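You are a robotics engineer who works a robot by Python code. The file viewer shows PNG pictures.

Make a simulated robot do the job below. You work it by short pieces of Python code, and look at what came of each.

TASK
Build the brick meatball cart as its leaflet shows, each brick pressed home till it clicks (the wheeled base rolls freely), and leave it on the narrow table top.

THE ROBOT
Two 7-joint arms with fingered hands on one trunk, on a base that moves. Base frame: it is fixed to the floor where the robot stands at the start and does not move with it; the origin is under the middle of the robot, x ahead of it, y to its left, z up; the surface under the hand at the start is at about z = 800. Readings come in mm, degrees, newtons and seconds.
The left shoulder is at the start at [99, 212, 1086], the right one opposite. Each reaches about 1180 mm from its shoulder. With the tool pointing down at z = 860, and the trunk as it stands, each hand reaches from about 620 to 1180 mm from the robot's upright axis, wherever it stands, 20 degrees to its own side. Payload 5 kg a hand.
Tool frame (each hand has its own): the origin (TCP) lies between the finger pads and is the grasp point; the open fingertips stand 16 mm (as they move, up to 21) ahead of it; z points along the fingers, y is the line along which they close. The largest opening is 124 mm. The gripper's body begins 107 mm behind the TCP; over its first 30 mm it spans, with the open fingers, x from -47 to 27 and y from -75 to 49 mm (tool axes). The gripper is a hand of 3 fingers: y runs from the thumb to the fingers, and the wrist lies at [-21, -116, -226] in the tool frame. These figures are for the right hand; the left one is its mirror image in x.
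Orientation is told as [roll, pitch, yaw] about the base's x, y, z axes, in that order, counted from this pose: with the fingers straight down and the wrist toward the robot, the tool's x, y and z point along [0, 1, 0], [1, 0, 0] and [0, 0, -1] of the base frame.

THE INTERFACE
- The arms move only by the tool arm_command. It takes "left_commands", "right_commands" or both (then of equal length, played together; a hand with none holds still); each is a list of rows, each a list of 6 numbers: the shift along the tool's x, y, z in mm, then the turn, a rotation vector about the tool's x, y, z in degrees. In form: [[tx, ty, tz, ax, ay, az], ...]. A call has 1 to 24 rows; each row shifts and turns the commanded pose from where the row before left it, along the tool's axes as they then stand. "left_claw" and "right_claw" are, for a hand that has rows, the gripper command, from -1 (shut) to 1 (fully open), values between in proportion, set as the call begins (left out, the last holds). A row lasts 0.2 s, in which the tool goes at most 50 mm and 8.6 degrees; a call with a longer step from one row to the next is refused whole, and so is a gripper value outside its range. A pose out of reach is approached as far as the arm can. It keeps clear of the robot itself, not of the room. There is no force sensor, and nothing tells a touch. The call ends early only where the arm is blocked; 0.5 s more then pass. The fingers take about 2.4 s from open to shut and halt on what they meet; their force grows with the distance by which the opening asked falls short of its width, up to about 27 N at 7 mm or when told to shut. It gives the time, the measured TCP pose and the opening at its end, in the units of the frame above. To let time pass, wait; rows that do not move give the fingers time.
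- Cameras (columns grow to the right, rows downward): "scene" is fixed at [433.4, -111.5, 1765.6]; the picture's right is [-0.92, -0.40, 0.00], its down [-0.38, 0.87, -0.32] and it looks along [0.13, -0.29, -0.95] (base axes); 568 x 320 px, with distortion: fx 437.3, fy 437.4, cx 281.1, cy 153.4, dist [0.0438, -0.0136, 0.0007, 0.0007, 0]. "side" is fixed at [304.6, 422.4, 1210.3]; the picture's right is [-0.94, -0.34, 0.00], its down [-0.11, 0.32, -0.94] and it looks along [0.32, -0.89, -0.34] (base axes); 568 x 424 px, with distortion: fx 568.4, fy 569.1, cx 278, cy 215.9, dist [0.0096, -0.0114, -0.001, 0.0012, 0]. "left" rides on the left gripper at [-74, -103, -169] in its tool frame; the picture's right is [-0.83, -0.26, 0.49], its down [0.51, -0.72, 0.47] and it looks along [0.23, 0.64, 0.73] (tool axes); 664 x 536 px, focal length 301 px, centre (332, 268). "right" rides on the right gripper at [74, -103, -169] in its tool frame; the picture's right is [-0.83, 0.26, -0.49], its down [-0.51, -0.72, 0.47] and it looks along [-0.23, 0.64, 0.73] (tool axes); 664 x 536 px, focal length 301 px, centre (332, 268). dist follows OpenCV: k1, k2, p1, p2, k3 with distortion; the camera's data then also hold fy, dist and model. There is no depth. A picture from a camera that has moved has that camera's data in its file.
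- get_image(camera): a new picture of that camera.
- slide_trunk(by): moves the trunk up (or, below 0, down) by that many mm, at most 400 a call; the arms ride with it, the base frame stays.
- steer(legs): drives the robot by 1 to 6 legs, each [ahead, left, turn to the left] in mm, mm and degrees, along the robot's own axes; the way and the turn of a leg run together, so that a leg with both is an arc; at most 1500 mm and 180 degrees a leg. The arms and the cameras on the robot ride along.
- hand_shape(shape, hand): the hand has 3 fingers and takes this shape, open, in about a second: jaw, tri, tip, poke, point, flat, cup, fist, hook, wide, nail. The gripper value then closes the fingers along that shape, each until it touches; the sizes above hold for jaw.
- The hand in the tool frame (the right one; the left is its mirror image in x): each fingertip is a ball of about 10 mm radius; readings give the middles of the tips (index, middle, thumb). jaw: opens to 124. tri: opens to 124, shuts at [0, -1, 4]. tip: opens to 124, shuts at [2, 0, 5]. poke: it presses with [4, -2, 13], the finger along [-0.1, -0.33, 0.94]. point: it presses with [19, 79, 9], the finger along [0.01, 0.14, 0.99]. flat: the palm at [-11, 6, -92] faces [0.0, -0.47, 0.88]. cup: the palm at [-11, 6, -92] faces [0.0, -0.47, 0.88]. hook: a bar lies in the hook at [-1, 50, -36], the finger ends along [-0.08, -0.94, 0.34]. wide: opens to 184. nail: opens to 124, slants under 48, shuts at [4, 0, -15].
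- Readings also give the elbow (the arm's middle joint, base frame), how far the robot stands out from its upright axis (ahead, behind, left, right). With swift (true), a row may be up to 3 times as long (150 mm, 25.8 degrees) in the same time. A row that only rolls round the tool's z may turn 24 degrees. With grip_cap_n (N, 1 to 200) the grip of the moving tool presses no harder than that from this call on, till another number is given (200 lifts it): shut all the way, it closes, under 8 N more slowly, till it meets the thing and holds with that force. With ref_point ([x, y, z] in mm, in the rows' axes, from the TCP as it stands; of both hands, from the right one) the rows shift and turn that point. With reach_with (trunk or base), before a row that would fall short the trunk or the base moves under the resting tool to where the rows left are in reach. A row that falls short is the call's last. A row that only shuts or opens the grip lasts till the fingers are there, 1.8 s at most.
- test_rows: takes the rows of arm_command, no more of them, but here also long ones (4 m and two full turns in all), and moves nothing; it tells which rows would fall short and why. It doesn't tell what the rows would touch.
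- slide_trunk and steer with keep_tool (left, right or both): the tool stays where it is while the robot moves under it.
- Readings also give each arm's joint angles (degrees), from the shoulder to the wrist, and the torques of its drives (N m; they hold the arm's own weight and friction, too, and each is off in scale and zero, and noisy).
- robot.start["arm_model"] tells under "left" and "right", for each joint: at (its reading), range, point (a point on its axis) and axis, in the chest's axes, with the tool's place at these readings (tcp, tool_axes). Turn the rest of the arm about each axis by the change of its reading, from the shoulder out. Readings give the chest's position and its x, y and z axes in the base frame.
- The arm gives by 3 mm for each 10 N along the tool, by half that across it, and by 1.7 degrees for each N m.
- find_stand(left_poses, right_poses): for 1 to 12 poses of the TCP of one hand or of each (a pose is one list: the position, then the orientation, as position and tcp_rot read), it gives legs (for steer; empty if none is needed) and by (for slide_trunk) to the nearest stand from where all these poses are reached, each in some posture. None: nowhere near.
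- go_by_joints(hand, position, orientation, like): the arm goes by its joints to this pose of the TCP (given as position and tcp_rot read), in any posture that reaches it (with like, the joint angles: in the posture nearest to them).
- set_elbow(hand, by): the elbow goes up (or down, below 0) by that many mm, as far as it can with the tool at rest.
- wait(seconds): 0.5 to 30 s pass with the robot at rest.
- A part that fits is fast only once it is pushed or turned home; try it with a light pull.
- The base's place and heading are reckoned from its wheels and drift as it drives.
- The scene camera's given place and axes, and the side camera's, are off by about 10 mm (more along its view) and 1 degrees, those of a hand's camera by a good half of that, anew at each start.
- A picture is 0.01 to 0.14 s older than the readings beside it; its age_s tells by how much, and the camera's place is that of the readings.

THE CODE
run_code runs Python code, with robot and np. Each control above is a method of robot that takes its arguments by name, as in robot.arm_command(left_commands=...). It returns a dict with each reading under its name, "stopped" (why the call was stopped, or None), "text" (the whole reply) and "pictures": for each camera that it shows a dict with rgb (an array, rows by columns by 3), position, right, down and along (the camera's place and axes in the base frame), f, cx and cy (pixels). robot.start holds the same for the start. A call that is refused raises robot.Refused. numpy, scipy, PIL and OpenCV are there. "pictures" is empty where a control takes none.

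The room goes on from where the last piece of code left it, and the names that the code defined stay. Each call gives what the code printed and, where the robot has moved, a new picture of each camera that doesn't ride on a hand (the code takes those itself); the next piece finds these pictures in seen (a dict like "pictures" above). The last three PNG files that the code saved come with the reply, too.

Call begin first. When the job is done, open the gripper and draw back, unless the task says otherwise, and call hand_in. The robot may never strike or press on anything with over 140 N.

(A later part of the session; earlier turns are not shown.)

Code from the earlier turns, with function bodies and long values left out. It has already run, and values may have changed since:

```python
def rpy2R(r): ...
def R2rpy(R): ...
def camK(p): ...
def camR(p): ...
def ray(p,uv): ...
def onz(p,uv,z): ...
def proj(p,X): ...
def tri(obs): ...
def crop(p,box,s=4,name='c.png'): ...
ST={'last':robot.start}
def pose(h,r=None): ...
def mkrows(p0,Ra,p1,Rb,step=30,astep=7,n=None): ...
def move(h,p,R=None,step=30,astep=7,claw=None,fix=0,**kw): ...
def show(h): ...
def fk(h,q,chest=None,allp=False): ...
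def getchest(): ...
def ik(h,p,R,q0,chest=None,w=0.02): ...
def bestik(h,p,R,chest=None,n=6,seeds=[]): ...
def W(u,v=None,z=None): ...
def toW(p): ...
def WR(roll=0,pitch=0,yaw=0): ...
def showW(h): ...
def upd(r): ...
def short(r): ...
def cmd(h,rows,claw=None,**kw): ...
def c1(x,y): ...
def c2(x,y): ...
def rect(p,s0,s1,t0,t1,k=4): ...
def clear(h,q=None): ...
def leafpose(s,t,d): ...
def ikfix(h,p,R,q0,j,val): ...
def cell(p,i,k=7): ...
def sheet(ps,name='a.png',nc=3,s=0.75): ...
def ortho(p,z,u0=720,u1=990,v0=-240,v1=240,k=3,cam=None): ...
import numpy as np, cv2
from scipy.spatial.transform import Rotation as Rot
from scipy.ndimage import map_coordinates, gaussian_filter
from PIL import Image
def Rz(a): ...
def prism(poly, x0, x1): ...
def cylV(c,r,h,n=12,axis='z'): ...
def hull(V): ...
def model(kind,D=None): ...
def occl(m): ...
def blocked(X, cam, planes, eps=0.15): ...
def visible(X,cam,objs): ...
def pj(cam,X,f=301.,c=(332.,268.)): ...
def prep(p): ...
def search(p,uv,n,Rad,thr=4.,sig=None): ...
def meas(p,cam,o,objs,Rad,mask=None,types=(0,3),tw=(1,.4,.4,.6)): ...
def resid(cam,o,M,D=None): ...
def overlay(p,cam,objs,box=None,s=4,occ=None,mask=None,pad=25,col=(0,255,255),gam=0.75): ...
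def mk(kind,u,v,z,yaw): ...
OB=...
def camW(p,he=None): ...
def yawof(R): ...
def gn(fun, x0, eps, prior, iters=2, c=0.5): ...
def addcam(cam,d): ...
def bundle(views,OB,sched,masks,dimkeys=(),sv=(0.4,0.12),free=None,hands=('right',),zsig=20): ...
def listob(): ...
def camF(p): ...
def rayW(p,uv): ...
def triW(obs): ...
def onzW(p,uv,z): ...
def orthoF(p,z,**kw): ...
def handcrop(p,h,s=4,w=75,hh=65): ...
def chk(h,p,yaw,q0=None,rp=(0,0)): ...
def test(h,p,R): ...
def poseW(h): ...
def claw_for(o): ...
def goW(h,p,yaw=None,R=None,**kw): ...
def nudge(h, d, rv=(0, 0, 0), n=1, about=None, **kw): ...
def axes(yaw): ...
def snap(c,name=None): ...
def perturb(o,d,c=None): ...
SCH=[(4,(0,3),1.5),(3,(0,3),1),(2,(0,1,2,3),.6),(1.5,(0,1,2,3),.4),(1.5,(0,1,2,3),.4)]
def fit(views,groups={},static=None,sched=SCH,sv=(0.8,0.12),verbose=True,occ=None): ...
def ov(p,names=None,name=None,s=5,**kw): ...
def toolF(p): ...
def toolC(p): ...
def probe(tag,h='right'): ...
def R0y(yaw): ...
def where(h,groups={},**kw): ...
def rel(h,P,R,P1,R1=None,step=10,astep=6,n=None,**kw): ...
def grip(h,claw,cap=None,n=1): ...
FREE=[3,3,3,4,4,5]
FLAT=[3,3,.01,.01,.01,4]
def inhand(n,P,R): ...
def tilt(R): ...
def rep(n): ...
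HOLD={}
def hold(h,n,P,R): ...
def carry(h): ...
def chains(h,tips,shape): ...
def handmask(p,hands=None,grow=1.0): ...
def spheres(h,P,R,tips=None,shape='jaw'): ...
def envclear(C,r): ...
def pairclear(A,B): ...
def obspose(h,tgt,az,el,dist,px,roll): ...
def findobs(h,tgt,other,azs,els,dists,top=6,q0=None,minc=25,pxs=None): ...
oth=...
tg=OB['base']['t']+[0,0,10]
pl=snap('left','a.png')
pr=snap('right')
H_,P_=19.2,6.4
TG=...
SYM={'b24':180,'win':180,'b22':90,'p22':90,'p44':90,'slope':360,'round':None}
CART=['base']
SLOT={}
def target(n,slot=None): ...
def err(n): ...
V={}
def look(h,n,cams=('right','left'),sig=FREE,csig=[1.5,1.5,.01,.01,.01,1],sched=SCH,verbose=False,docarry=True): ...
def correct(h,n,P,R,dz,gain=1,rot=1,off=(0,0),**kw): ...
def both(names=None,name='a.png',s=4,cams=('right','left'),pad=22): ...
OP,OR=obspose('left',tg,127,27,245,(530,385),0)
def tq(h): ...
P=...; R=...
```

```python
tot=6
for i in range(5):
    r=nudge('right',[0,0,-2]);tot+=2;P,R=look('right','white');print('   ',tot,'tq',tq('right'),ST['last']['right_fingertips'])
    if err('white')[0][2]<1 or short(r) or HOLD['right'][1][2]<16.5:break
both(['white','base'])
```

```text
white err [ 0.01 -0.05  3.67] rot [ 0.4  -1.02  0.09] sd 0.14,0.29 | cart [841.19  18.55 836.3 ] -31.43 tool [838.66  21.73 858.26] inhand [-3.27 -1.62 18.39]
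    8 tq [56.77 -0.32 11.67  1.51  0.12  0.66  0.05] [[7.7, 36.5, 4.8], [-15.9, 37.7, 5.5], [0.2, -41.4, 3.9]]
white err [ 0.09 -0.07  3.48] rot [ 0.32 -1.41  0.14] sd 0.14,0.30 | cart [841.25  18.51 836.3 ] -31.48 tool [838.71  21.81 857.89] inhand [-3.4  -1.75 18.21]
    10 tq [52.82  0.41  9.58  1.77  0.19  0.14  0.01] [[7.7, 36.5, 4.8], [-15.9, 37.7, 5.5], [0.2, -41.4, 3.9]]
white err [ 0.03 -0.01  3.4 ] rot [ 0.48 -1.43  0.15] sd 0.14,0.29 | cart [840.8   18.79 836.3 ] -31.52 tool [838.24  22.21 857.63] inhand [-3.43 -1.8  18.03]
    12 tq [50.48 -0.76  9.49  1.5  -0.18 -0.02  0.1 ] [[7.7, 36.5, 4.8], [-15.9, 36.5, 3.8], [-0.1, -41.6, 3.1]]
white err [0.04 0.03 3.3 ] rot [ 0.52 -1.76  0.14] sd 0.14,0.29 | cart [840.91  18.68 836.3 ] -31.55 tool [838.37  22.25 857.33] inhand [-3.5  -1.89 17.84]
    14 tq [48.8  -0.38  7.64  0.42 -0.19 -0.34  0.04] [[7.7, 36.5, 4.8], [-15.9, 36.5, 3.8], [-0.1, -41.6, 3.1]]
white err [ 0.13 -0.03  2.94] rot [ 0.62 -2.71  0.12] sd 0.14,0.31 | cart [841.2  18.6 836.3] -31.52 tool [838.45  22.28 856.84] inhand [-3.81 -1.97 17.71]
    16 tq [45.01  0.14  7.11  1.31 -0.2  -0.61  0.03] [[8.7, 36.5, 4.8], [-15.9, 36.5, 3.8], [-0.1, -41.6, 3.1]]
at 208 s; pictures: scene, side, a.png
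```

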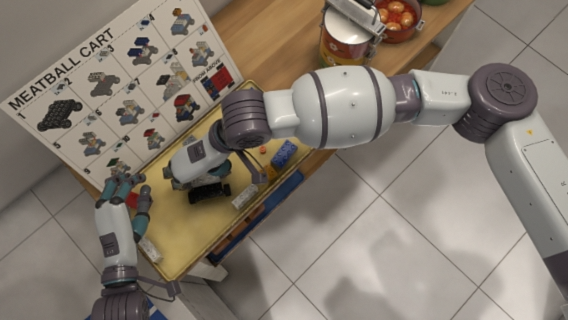

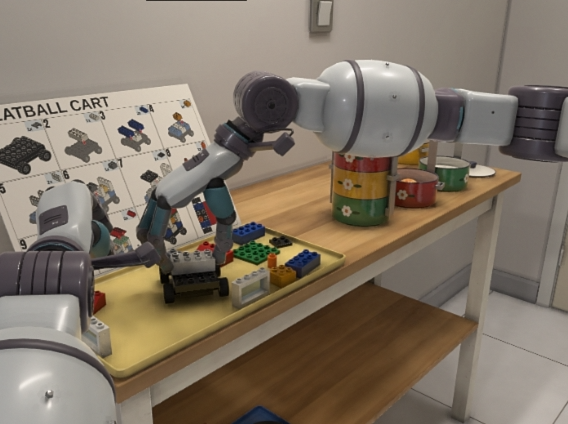

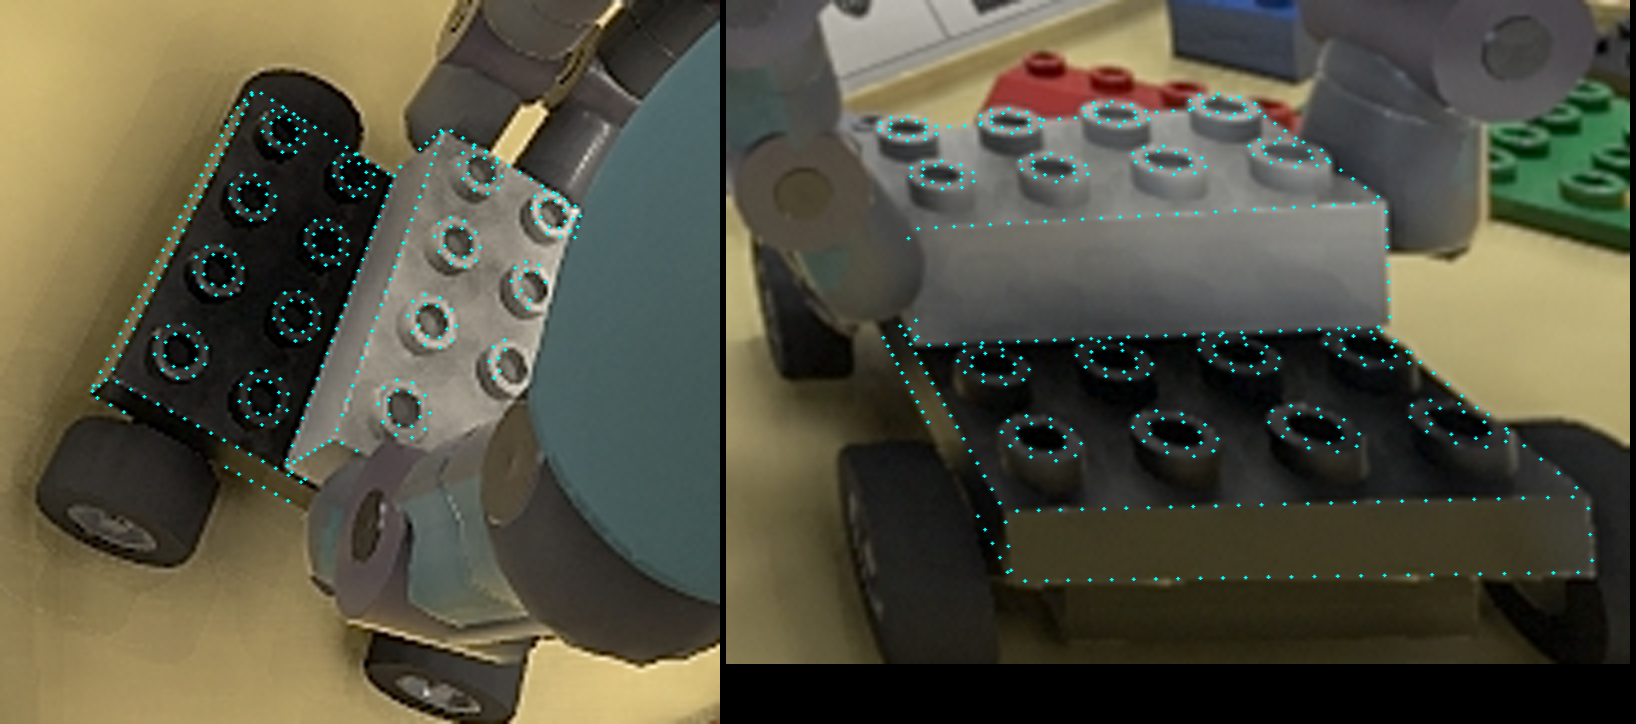

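```python
for i in range(4):
    r=nudge('right',[0,0,-2]);tot+=2;P,R=look('right','white');print('   ',tot,'tq',tq('right'),ST['last']['right_fingertips'])
    e,a=err('white')
    if e[2]<0.5 or short(r) or HOLD['right'][1][2]<16 or np.abs(a).max()>7:break
both(['white','base'])
```

```text
white err [ 0.2  -0.08  1.35] rot [ 0.58 -2.84  0.01] sd 0.14,0.30 | cart [841.    18.71 836.3 ] -31.49 tool [838.3   22.56 855.06] inhand [-3.9  -2.11 17.55]
    18 tq [44.25  0.26  6.14  1.13 -0.29 -0.91  0.03] [[8.7, 36.5, 4.8], [-15.9, 36.5, 3.8], [-0.1, -41.6, 3.1]]
white err [ 0.1  -0.08  0.98] rot [ 0.3  -1.81  0.03] sd 0.14,0.29 | cart [840.7   18.95 836.3 ] -31.45 tool [838.2   22.58 854.53] inhand [-3.52 -2.   17.37]
    20 tq [42.53 -0.33  5.76 -0.16 -0.27 -1.11 -0.1 ] [[9.2, 35.8, 4.8], [-15.9, 36.5, 3.8], [-0.1, -41.6, 3.1]]
white err [ 0.11 -0.08  0.62] rot [ 0.03 -1.15  0.03] sd 0.14,0.29 | cart [840.95  18.79 836.3 ] -31.46 tool [838.58  22.32 854.14] inhand [-3.38 -1.96 17.33]
    22 tq [41.08 -0.07  4.17  0.14 -0.38 -1.18 -0.08] [[9.2, 35.8, 4.8], [-16.9, 36.8, 5.3], [-0.1, -41.6, 3.1]]
white err [ 0.07 -0.11  0.53] rot [-0.09 -0.65  0.18] sd 0.14,0.29 | cart [839.92  19.34 836.3 ] -31.50 tool [837.57  22.74 853.78] inhand [-3.26 -1.91 17.06]
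    24 tq [35.95  1.26  3.08 -0.43 -0.64 -1.76 -0.13] [[9.2, 35.8, 4.8], [-16.9, 36.8, 5.3], [-0.1, -41.6, 3.1]]
at 210 s; pictures: scene, side, a.png
```

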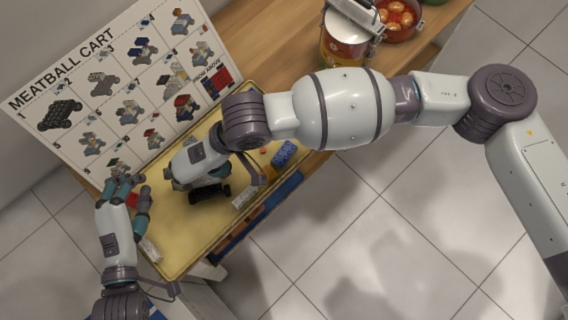

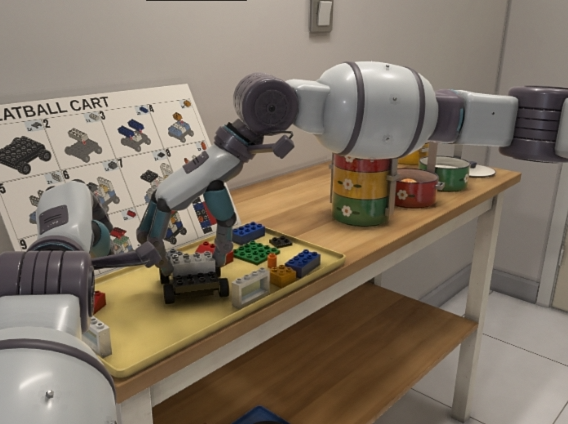

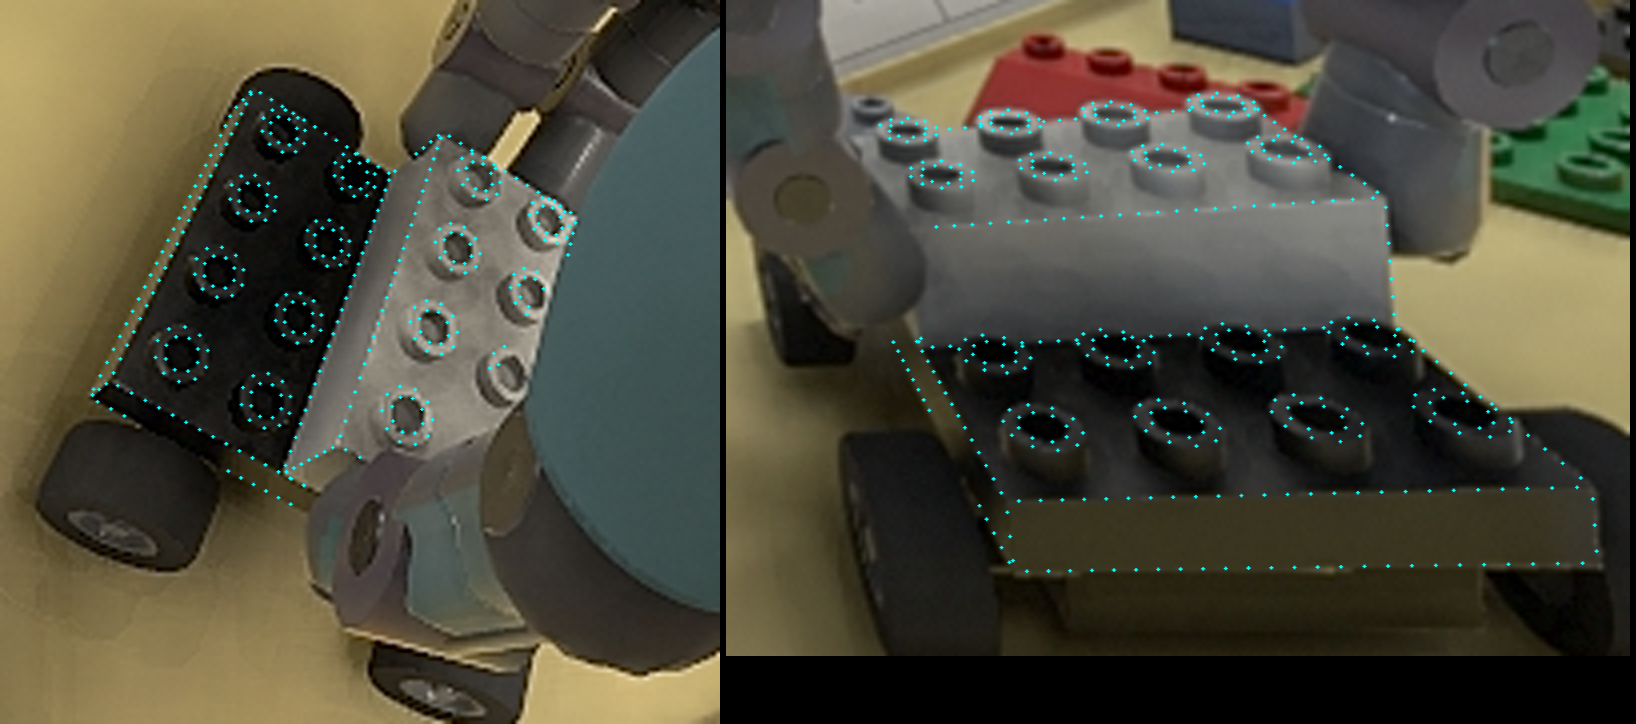

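```python
for i in range(2):
    r=nudge('right',[0,0,-2]);tot+=2;P,R=look('right','white');print('   ',tot,'tq',tq('right'),ST['last']['right_fingertips'])
    if short(r) or HOLD['right'][1][2]<16:break
r=nudge('right',[0,0,tot-8],n=4);P,R=look('right','white');print('tq',tq('right'))
both(['white','base'])
```

```text
white err [ 0.06 -0.1   0.51] rot [-0.03 -0.51  0.2 ] sd 0.14,0.29 | cart [840.51  18.99 836.3 ] -31.47 tool [838.22  22.5  853.53] inhand [-3.26 -2.04 16.83]
    26 tq [33.35 -0.66  2.96  0.25 -0.67 -1.97 -0.19] [[9.2, 35.8, 4.8], [-16.9, 36.8, 5.3], [-0.1, -41.6, 3.1]]
white err [ 0.05 -0.08  0.48] rot [-0.06 -0.53  0.09] sd 0.14,0.28 | cart [839.86  19.39 836.3 ] -31.48 tool [837.73  23.18 853.03] inhand [-3.26 -2.37 16.35]
    28 tq [30.96  0.11  1.47  0.22 -0.51 -1.98 -0.16] [[8.7, 36.2, 3.7], [-16.0, 35.7, 4.0], [-0.1, -41.6, 3.1]]
white err [-0.47 -1.8   2.12] rot [-1.69 -1.   -0.33] sd 0.18,0.36 | cart [841.39  18.47 836.3 ] -31.45 tool [839.31  22.16 854.54] inhand [-2.7  -3.93 16.2 ]
tq [62.42  1.12 12.6   1.52  0.16  0.91  0.1 ]
at 213 s; pictures: scene, side, a.png
```

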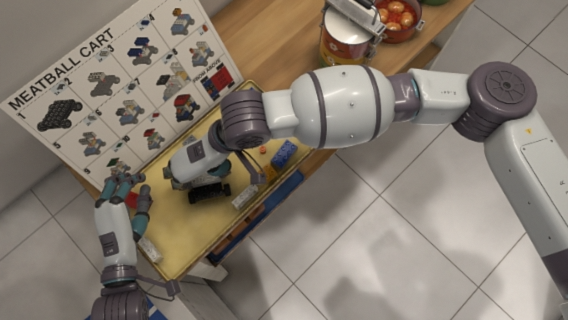

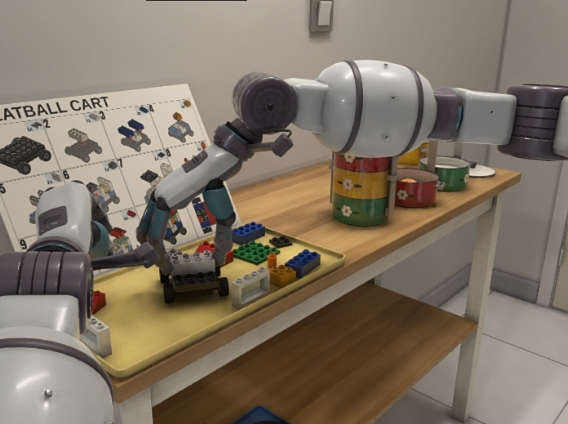

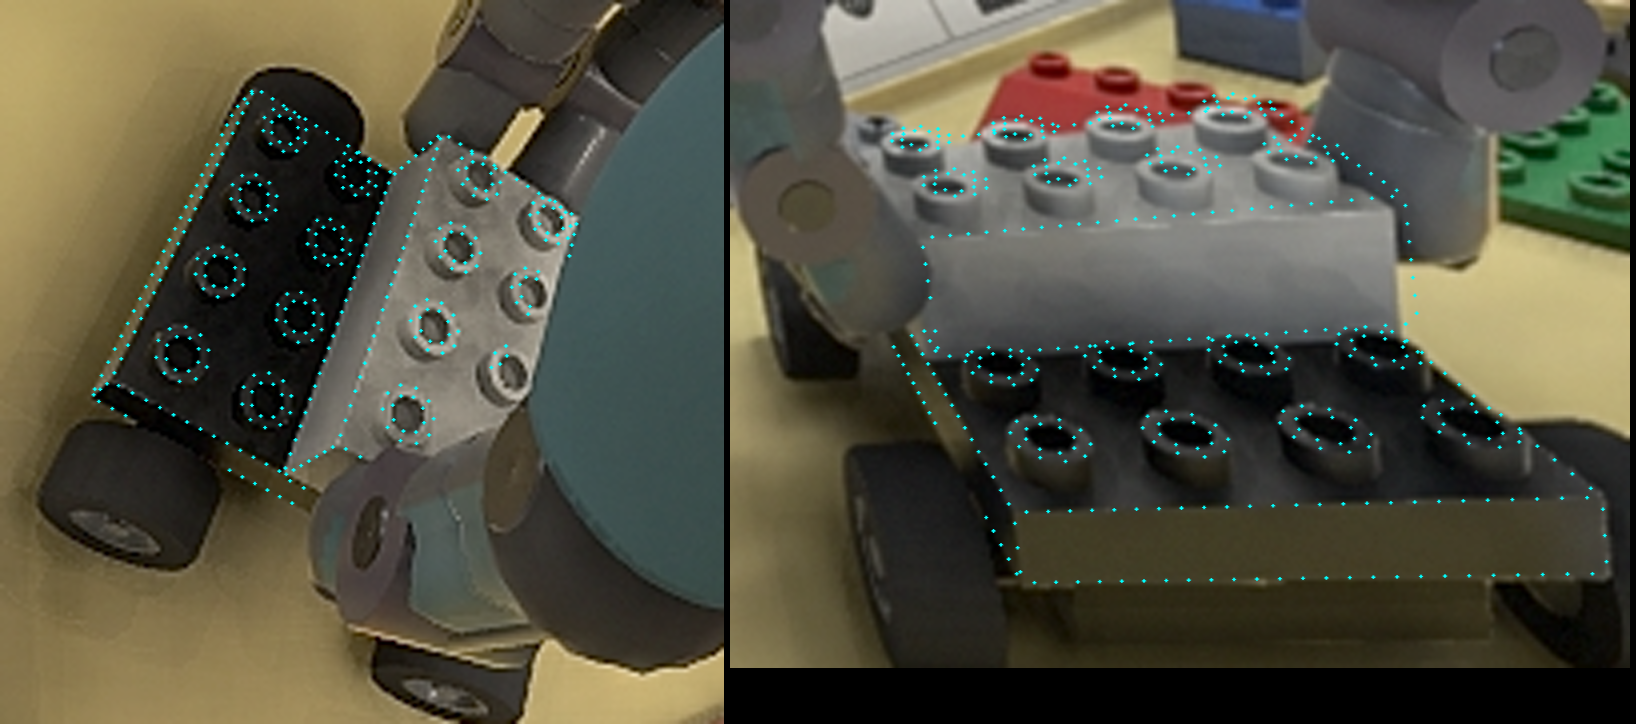

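```python
SCH0=[(7,(0,3),2.5),(5,(0,3),1.5),(3,(0,3),1),(2,(0,1,2,3),.6)]
def look(h,n,cams=('right','left'),sig=FREE,csig=[1.5,1.5,.01,.01,.01,1],sched=SCH,verbose=False,docarry=True,pr=True):
    if docarry:carry(h)
    for c in cams:V[c]=snap(c)
    vs=[V[c] for c in cams];g={'c':(CART,csig)}
    fit(vs,g,static=[k for k in OB if k not in CART and k!=n],sched=SCH0,verbose=False)
    if n:
        if docarry and h in HOLD and h in cams:
            P,R=toolF(V[h]);_,t,Rr_=HOLD[h];OB[n]=dict(kind=OB[n]['kind'],t=P+R@t,R=R@Rr_)
        g={'c':([k for k in CART if k!=n],csig),'p':([n],sig)}
    x,sd=fit(vs,g,sched=sched,verbose=verbose)
    P,R=toolF(V[h]) if h in cams else poseW(h)
    if n and h in HOLD:hold(h,n,P,R)
    s=f"cart {OB['base']['t']} {yawof(OB['base']['R']):.2f} tool {P}"
    if n:
        if n in SLOT:
            e,a=err(n);s=f"{n} err {e} rot {a} sd {sd[6:9].max():.2f},{sd[9:].max():.2f} | "+s
        else:s=f"{n} {OB[n]['t']} yaw {yawof(OB[n]['R']):.1f} tilt {tilt(OB[n]['R'])} | "+s
        if h in HOLD:s+=f" inhand {HOLD[h][1]}"
    if pr:print(s)
    return P,R
def seat(n,dz=0):
    t,R=target(n);OB[n]=dict(kind=OB[n]['kind'],t=t+[0,0,dz],R=R)
grip('right',claw_for(82));HOLD.pop('right');seat('white')
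P,R=look('right','white')
nudge('right',[0,0,45],n=4)
P,R=look('right','white',verbose=True)
both(['white','base'],s=5)
```

```text
grip 78.8 [[9.3, 50.2, 5.0], [-15.7, 50.3, 4.8], [-0.1, -51.8, 2.8]]
white err [ 0.13 -0.02  0.4 ] rot [-0.03 -0.64 -0.04] sd 0.13,0.28 | cart [841.48  18.19 836.3 ] -31.29 tool [839.26  21.75 854.3 ]
 fit {'base': ['294:0.15', '277:0.46'], 'white': ['238:0.16', '244:0.45']}
   c d [-0.01 -0.01  0.    0.    0.   -0.01] sd [0.08 0.1  0.01 0.01 0.01 0.11]
   p d [ 0.2  -0.12 -0.06 -0.24 -0.28  0.06] sd [0.13 0.13 0.11 0.25 0.28 0.21]
   dv [[0.01, 0.92, 0.1, -0.02, 0.07, -0.08], [0.03, -0.9, 1.48, 0.03, -0.11, 0.01]]
white err [ 0.31 -0.01  0.33] rot [-0.09 -1.    0.07] sd 0.13,0.28 | cart [841.52  18.16 836.3 ] -31.34 tool [836.89  22.02 898.42]
at 215 s; pictures: scene, side, a.png
```

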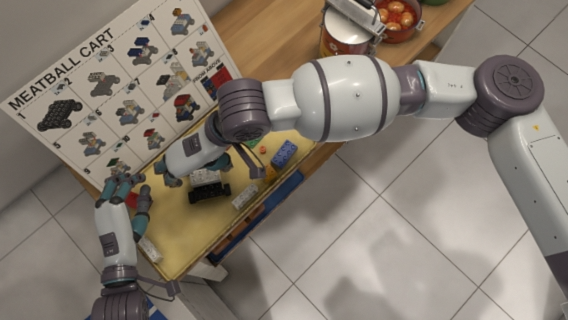

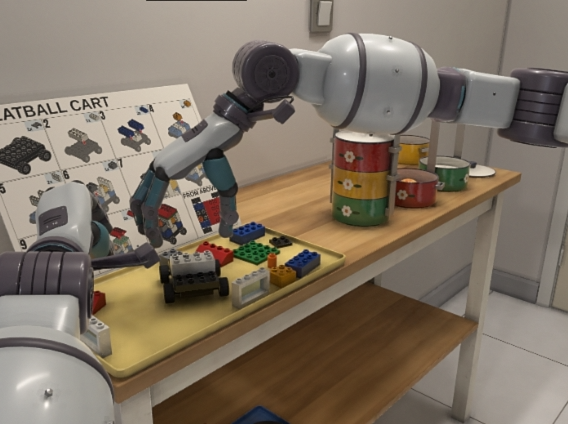

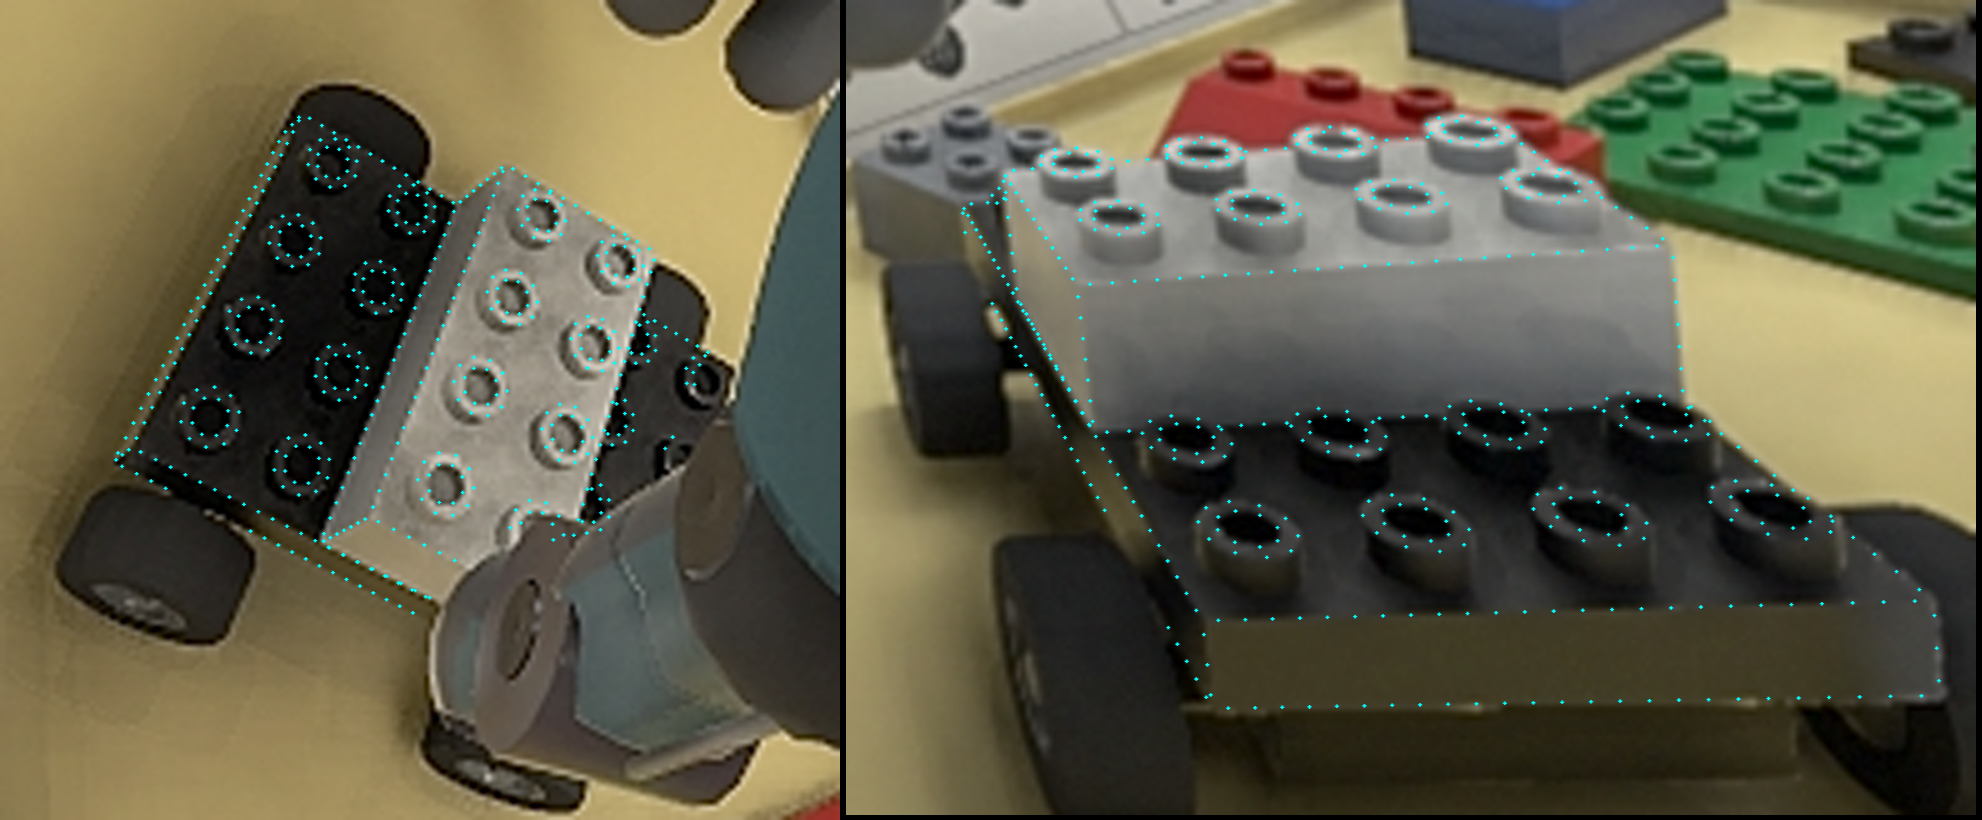

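```python
def cpt(X,Y,Z): return OB['base']['t']+OB['base']['R']@[X,Y,Z]
def cyaw(): return yawof(OB['base']['R'])+90
seat('white');CART=['base','white']
upd(robot.hand_shape(shape='tip',hand='right'));grip('right',-1,200,2)
P,R=look('right',None)
ex,ey=axes(cyaw())
rel('right',P,R,cpt(7,0,19.2+4.5+14.5+8)-ex*1.5,R0y(cyaw()));P,R=look('right',None)
rel('right',P,R,cpt(7,0,19.2+4.5+14.5+3)-ex*1.5);P,R=look('right','white');z0=P[2];t0=tq('right');tot=0
for i in range(7):
    r=nudge('right',[0,0,-3.5]);tot+=3.5;P,R=look('right','white');print('   ',tot,'defl',round(tot-(z0-P[2]),1),'dtq',(tq('right')-t0)[0].round(1),ST['last']['right_fingertips'])
    if short(r) or t0[0]-tq('right')[0]>32:break
both(['white','base'],s=4)
```

```text
grip 0.1 [[3.5, 4.3, 5.5], [-13.0, -4.6, -59.6], [0.4, -9.9, 3.4]]
cart [841.57  18.1  836.3 ] -31.32 tool [837.25  22.19 898.37]
cart [841.65  18.07 836.3 ] -31.32 tool [850.71  13.92 882.59]
white err [-0.11 -0.01  0.44] rot [-0.02 -0.24  0.05] sd 0.13,0.29 | cart [841.64  18.01 836.3 ] -31.33 tool [848.67  13.02 878.55]
white err [-0.05 -0.05  0.49] rot [-0.11 -0.47  0.03] sd 0.13,0.30 | cart [841.57  18.07 836.3 ] -31.32 tool [848.67  13.58 874.88]
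    3.5 defl -0.2 dtq -0.9 [[3.5, 4.3, 5.5], [-13.1, -3.2, -71.4], [-0.8, -8.4, 2.8]]
white err [-0.06 -0.07  0.51] rot [-0.13 -0.3   0.01] sd 0.13,0.30 | cart [841.91  17.89 836.3 ] -31.32 tool [849.02  13.46 874.64]
    7.0 defl 3.1 dtq -6.9 [[3.5, 4.3, 5.5], [-13.1, -3.2, -71.4], [-0.5, -9.0, 3.2]]
white err [-0.05 -0.1   0.41] rot [-0.22 -0.39 -0.  ] sd 0.13,0.30 | cart [841.61  18.04 836.3 ] -31.31 tool [848.75  13.7  874.37]
    10.5 defl 6.3 dtq -11.4 [[3.5, 4.3, 5.5], [-12.9, -4.5, -69.6], [-0.5, -9.0, 3.2]]
white err [-0.36  0.07  0.86] rot [0.21 0.11 0.2 ] sd 0.14,0.32 | cart [840.68  18.71 836.31] -31.45 tool [849.23  13.42 873.96]
    14.0 defl 9.4 dtq -16.5 [[5.6, 2.4, 5.3], [-13.3, -4.7, -66.4], [-1.8, -8.6, 4.6]]
white err [-0.15 -0.03  0.61] rot [0.02 0.08 0.02] sd 0.14,0.33 | cart [841.87  17.99 836.31] -31.39 tool [848.82  14.4  874.18]
    17.5 defl 13.1 dtq -24.5 [[3.7, 4.6, 4.2], [-13.8, -3.6, -58.8], [-2.2, -10.3, 4.3]]
white err [ 0.01 -0.2   0.36] rot [-0.3  -0.39 -0.07] sd 0.13,0.32 | cart [842.44  17.56 836.31] -31.28 tool [848.64  13.9  873.85]
    21.0 defl 16.3 dtq -28.0 [[5.0, 0.9, 4.3], [-12.3, -3.9, -65.7], [-4.3, -9.4, 4.0]]
white err [-0.29  0.35  0.75] rot [ 0.73 -4.02  0.13] sd 0.29,0.69 | cart [843.38  16.97 836.31] -31.32 tool [847.88  11.04 870.37]
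    24.5 defl 16.3 dtq -27.2 [[5.0, 0.9, 4.3], [-12.3, -3.9, -65.7], [-7.3, -5.8, 0.9]]
at 231 s; pictures: scene, side, a.png
```

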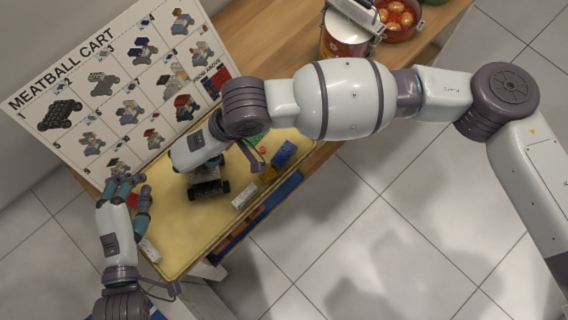

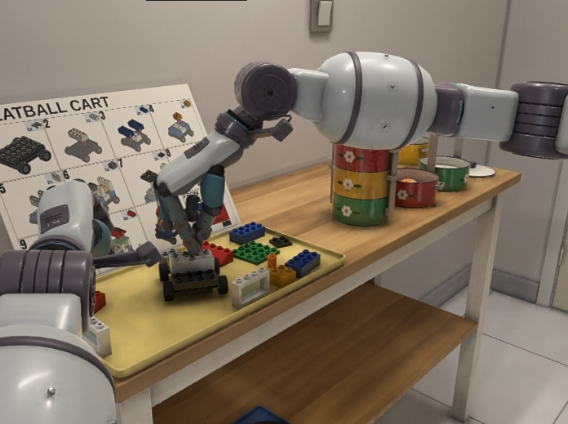

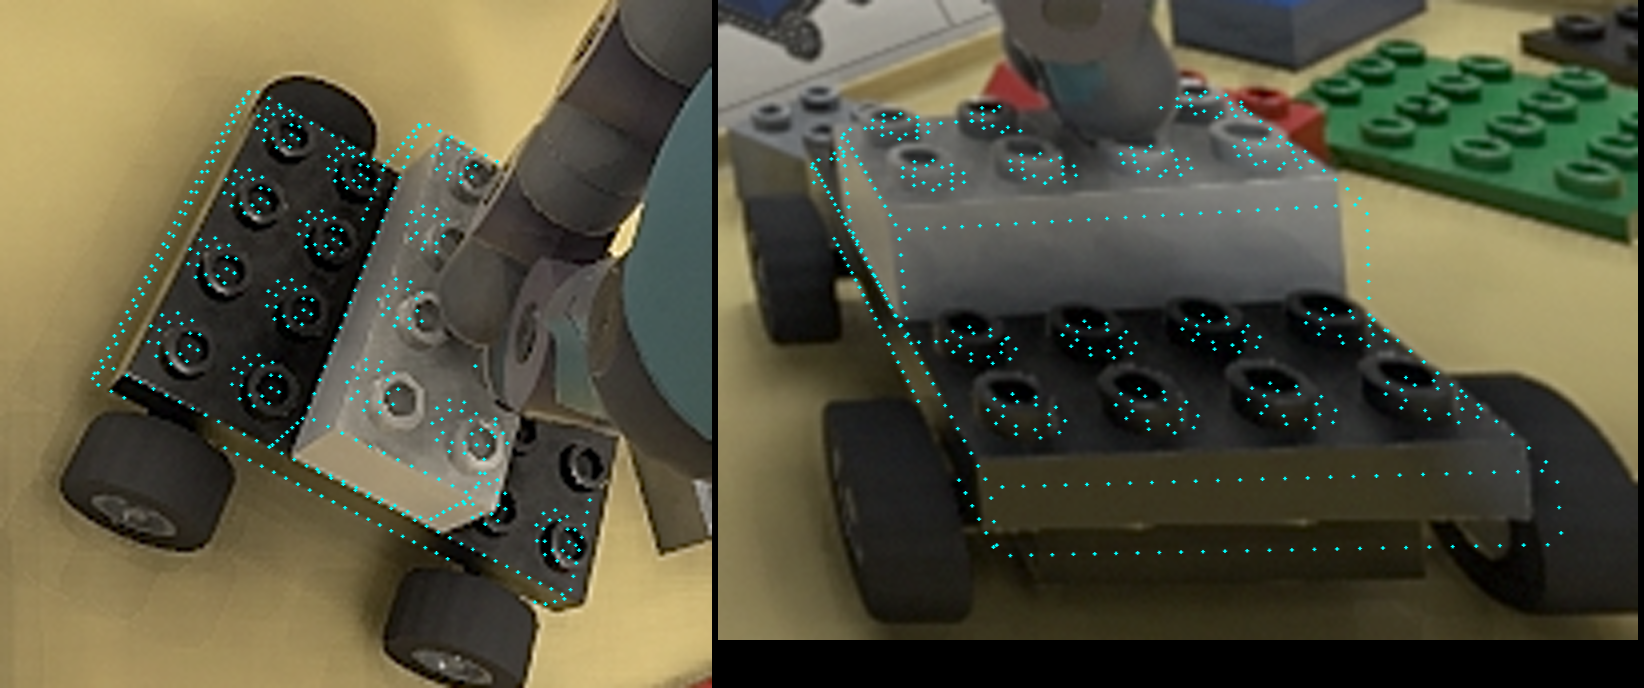

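```python
nudge('right',[0,0,60],n=6)
upd(robot.hand_shape(shape='jaw',hand='right'));grip('right',-0.9)
def movecart(d6):
    c=OB['base']['t'].copy()
    for n in CART:OB[n]=perturb(OB[n],np.array(d6,float),c)
def scorecart(vs,names):
    s=0
    for p in vs:
        for n in names:
            M=meas(p,camF(p),OB[n],list(OB.values()),2,p['mask'],(0,3))
            if M is not None:s+=(M['w']*np.exp(-M['off']**2/1.0)).sum()
    return s
def refind(cams=('right','left'),rng_=range(-16,17,2)):
    vs=[snap(c) for c in cams];fit(vs,{},static=[k for k in OB if k not in CART],sched=SCH0,verbose=False)
    ax=OB['base']['R'][:,0];sc_=[]
    for d in rng_:
        movecart([*(ax*d),0,0,0]);sc_.append(scorecart(vs,CART));movecart([*(-ax*d),0,0,0])
    d=list(rng_)[int(np.argmax(sc_))];print('roll',d,np.round(sc_));movecart([*(ax*d),0,0,0])
seat('white');refind()
P,R=look('right','white',verbose=True);P,R=look('right','white')
both(['white','base'],s=4)
```

```text
grip 6.7 [[8.1, 6.7, 3.1], [-14.6, 9.5, 2.7], [1.2, -6.5, 2.8]]
roll -12 [112. 122. 124. 111. 117. 119. 116. 101. 101.  99. 101.  94.  92.  87.  85.  85.  91.]
 fit {'base': ['238:0.65', '134:0.70'], 'white': ['211:0.58', '126:0.67']}
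   c d [-0.34  0.03  0.    0.    0.    2.61] sd [0.13 0.14 0.01 0.01 0.01 0.22]
   p d [-0.62  0.72 -0.22  0.93  2.15  0.11] sd [0.21 0.2  0.19 0.45 0.55 0.33]
   dv [[-0.2, -1.17, -0.23, -0.09, 0.1, -0.06], [-0.49, -1.72, -0.21, 0.04, -0.04, 0.04]]
white err [-0.57  0.48 -0.22] rot [-0.22  2.33 -2.51] sd 0.21,0.55 | cart [833.57  22.67 836.31] -27.42 tool [849.26  12.32 912.92]
white err [-0.52  0.29 -0.69] rot [ 0.34  3.71 -3.53] sd 0.21,0.49 | cart [833.46  23.18 836.31] -25.96 tool [849.25  12.32 912.92]
at 236 s; pictures: scene, side, a.png
```

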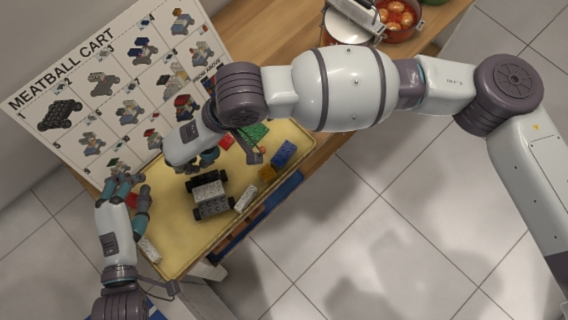

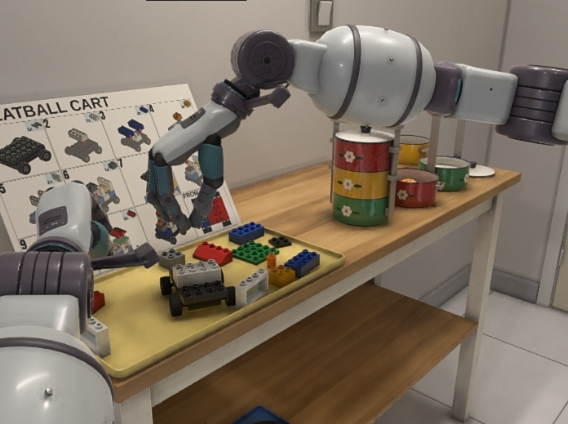

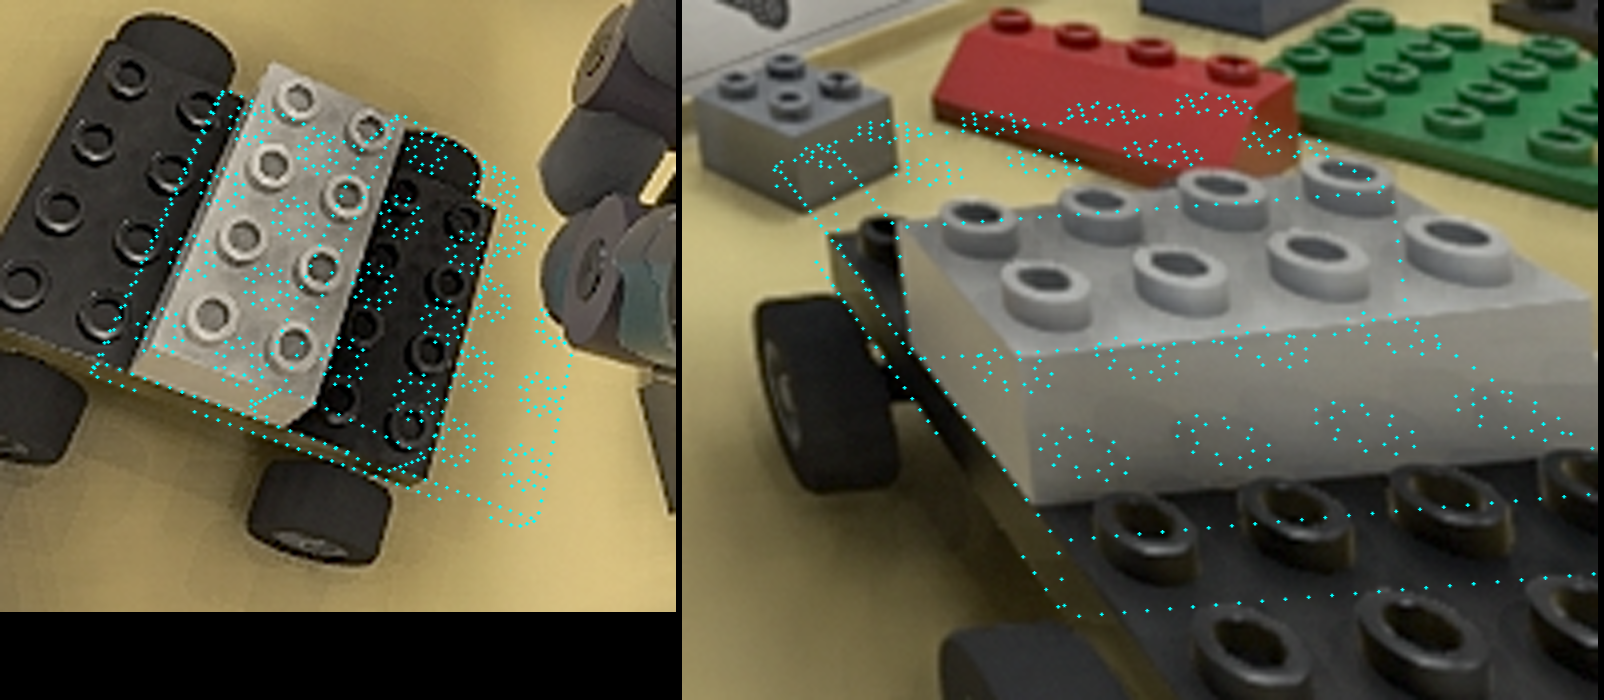

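```python
OB['base']=mk('base',842,17.9,836.3,-31.3);seat('white')
refind(rng_=range(-60,-10,2))
P,R=look('right','white',verbose=True);P,R=look('right','white')
upd(robot.wait(seconds=2));P,R=look('right','white')
both(['white','base'],s=4)
```

```text
roll -12 [ 77.  73.  80.  75.  73.  77.  82.  77.  92.  89.  95. 126. 116. 116. 102. 105. 109. 107. 103. 100.  95. 111. 113. 118. 130.]
 fit {'base': ['245:0.65', '128:0.87'], 'white': ['215:0.68', '120:0.68']}
   c d [ 0.2  -0.23  0.    0.    0.    0.85] sd [0.14 0.14 0.01 0.01 0.01 0.2 ]
   p d [ 0.42 -0.52  0.3  -1.96  1.23 -0.29] sd [0.21 0.21 0.19 0.44 0.52 0.35]
   dv [[-0.17, -1.16, -0.21, -0.09, 0.1, -0.06], [-0.6, -1.8, -0.13, 0.05, -0.04, 0.06]]
white err [ 0.33 -0.16  0.3 ] rot [-2.31  0.11 -1.14] sd 0.21,0.52 | cart [832.71  23.42 836.3 ] -28.92 tool [849.27  12.33 912.93]
white err [-0.23 -0.29  0.57] rot [-2.19 -0.68 -3.09] sd 0.20,0.50 | cart [833.38  23.19 836.3 ] -26.03 tool [849.25  12.31 912.94]
white err [-0.24 -0.36  0.58] rot [-2.34 -0.67 -3.44] sd 0.20,0.50 | cart [833.38  23.21 836.3 ] -25.95 tool [849.24  12.31 912.89]
at 238 s; pictures: scene, side, a.png
```

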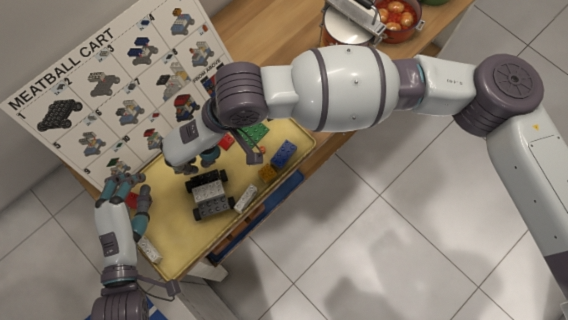

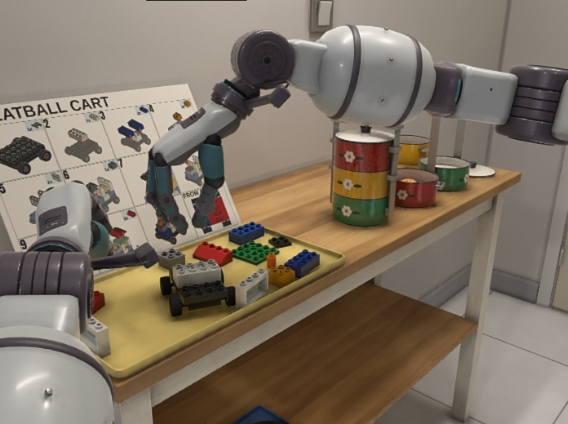

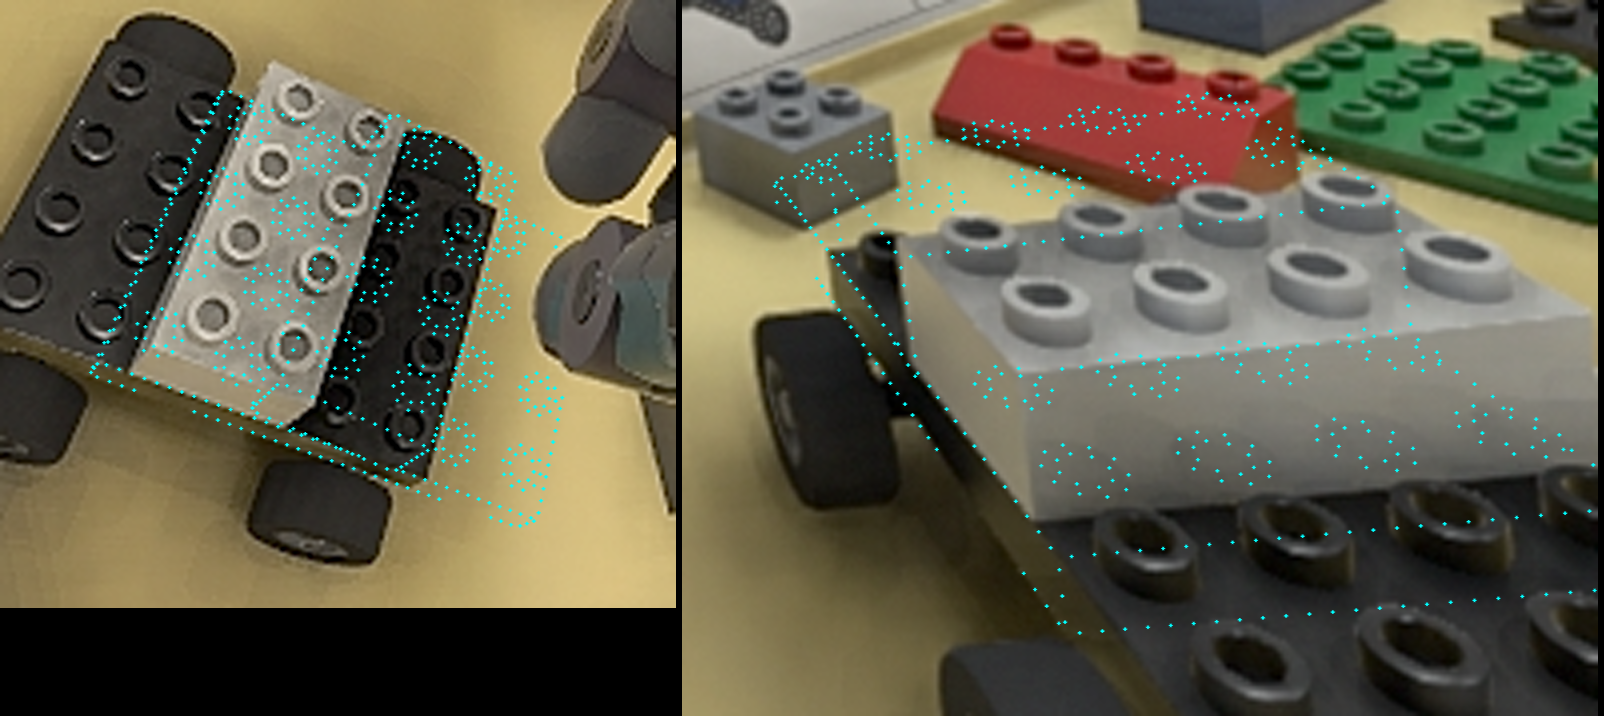

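```python
def grads(p):
    if 'gr' not in p:
        im=gaussian_filter(prep(p),(0.9,0.9,0));gy,gx=np.gradient(im,axis=(0,1));p['gr']=(gx,gy)
    return p['gr']
def coarse(vs,names,dx,dy,da,dz=[0],ref=None):
    ref=OB[ref or names[0]];c=ref['t'].copy();Ra=Rz(yawof(ref['R']));objs=[OB[n] for n in names]
    cand=np.array([(x,y,z,a) for a in da for x in dx for y in dy for z in dz],float);S=np.zeros(len(cand))
    for p in vs:
        cam=camF(p);Xs=[];Ts=[]
        for o in objs:
            m=model(o['kind']);k=np.isin(m['typ'],(0,3) if o['kind']!='round' else (0,1,2,3));X=m['pts'][k]@o['R'].T+o['t'];v=visible(X,cam[0],objs);Xs.append(X[v]);Ts.append((m['tan'][k]@o['R'].T)[v])
        X=np.vstack(Xs);T=np.vstack(Ts);gx,gy=grads(p)
        for a in da:
            k=np.where(cand[:,3]==a)[0];Rr_=Rz(a);Y=((X-c)@Rr_.T+c)[None]+(cand[k,:3]@Ra.T)[:,None]
            uv=pj(cam,Y.reshape(-1,3));d=pj(cam,(Y+(T@Rr_.T)[None]*.3).reshape(-1,3))-uv;d/=np.linalg.norm(d,axis=1)[:,None]+1e-9
            ok=(uv[:,0]>1)&(uv[:,0]<662)&(uv[:,1]>1)&(uv[:,1]<534);ix=np.clip(uv[:,0].round(),0,663).astype(int);iy=np.clip(uv[:,1].round(),0,535).astype(int)
            ok&=p['mask'][iy,ix]>np.linalg.norm(Y.reshape(-1,3)-cam[0],axis=1)
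            gn_=np.linalg.norm(-gx[iy,ix]*d[:,1:2]+gy[iy,ix]*d[:,:1],axis=1);gt=np.linalg.norm(gx[iy,ix]*d[:,:1]+gy[iy,ix]*d[:,1:2],axis=1)
            S[k]+=(ok*np.clip(gn_-1.5*gt,-2,12)).reshape(len(k),-1).sum(1)
    b=cand[S.argmax()];print(' coarse',names[0],b,S.max().round(),np.median(S).round())
    for n in names:OB[n]=perturb(OB[n],np.r_[Ra@b[:3],0,0,b[3]],c)
def refind(cams=('right','left'),dx=np.arange(-40,41,1.5),dy=np.arange(-8,9,1.5),da=np.arange(-8,9,2.)):
    vs=[snap(c) for c in cams];fit(vs,{},static=[k for k in OB if k not in CART],sched=SCH0,verbose=False)
    coarse(vs,CART,dx,dy,da)
OB['base']=mk('base',842-30,17.9+18,836.3,-31.3);seat('white')
refind()
P,R=look('right','white',verbose=True);P,R=look('right','white')
both(['white','base','win2'],s=3)
```

```text
coarse base [-1. -2.  0.  6.] 4059.0 715.0
 fit {'base': ['426:0.20', '191:0.34'], 'white': ['274:0.13', '238:0.32']}
   c d [-0.05 -0.07  0.   -0.   -0.    0.04] sd [0.08 0.1  0.01 0.01 0.01 0.09]
   p d [ 0.15 -0.08  0.19 -0.25 -0.56  0.07] sd [0.12 0.13 0.1  0.2  0.25 0.17]
   dv [[-0.33, -1.22, -0.4, -0.09, 0.07, -0.05], [-0.37, -1.89, -0.0, 0.05, 0.03, 0.07]]
white err [0.19 0.08 0.19] rot [ 0.01 -0.62  0.03] sd 0.13,0.30 | cart [809.54  34.66 836.3 ] -25.53 tool [849.2   12.31 912.81]
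white err [0.19 0.08 0.2 ] rot [ 0.01 -0.63  0.02] sd 0.13,0.30 | cart [809.53  34.65 836.3 ] -25.53 tool [849.2   12.32 912.82]
at 238 s; pictures: a.png
```

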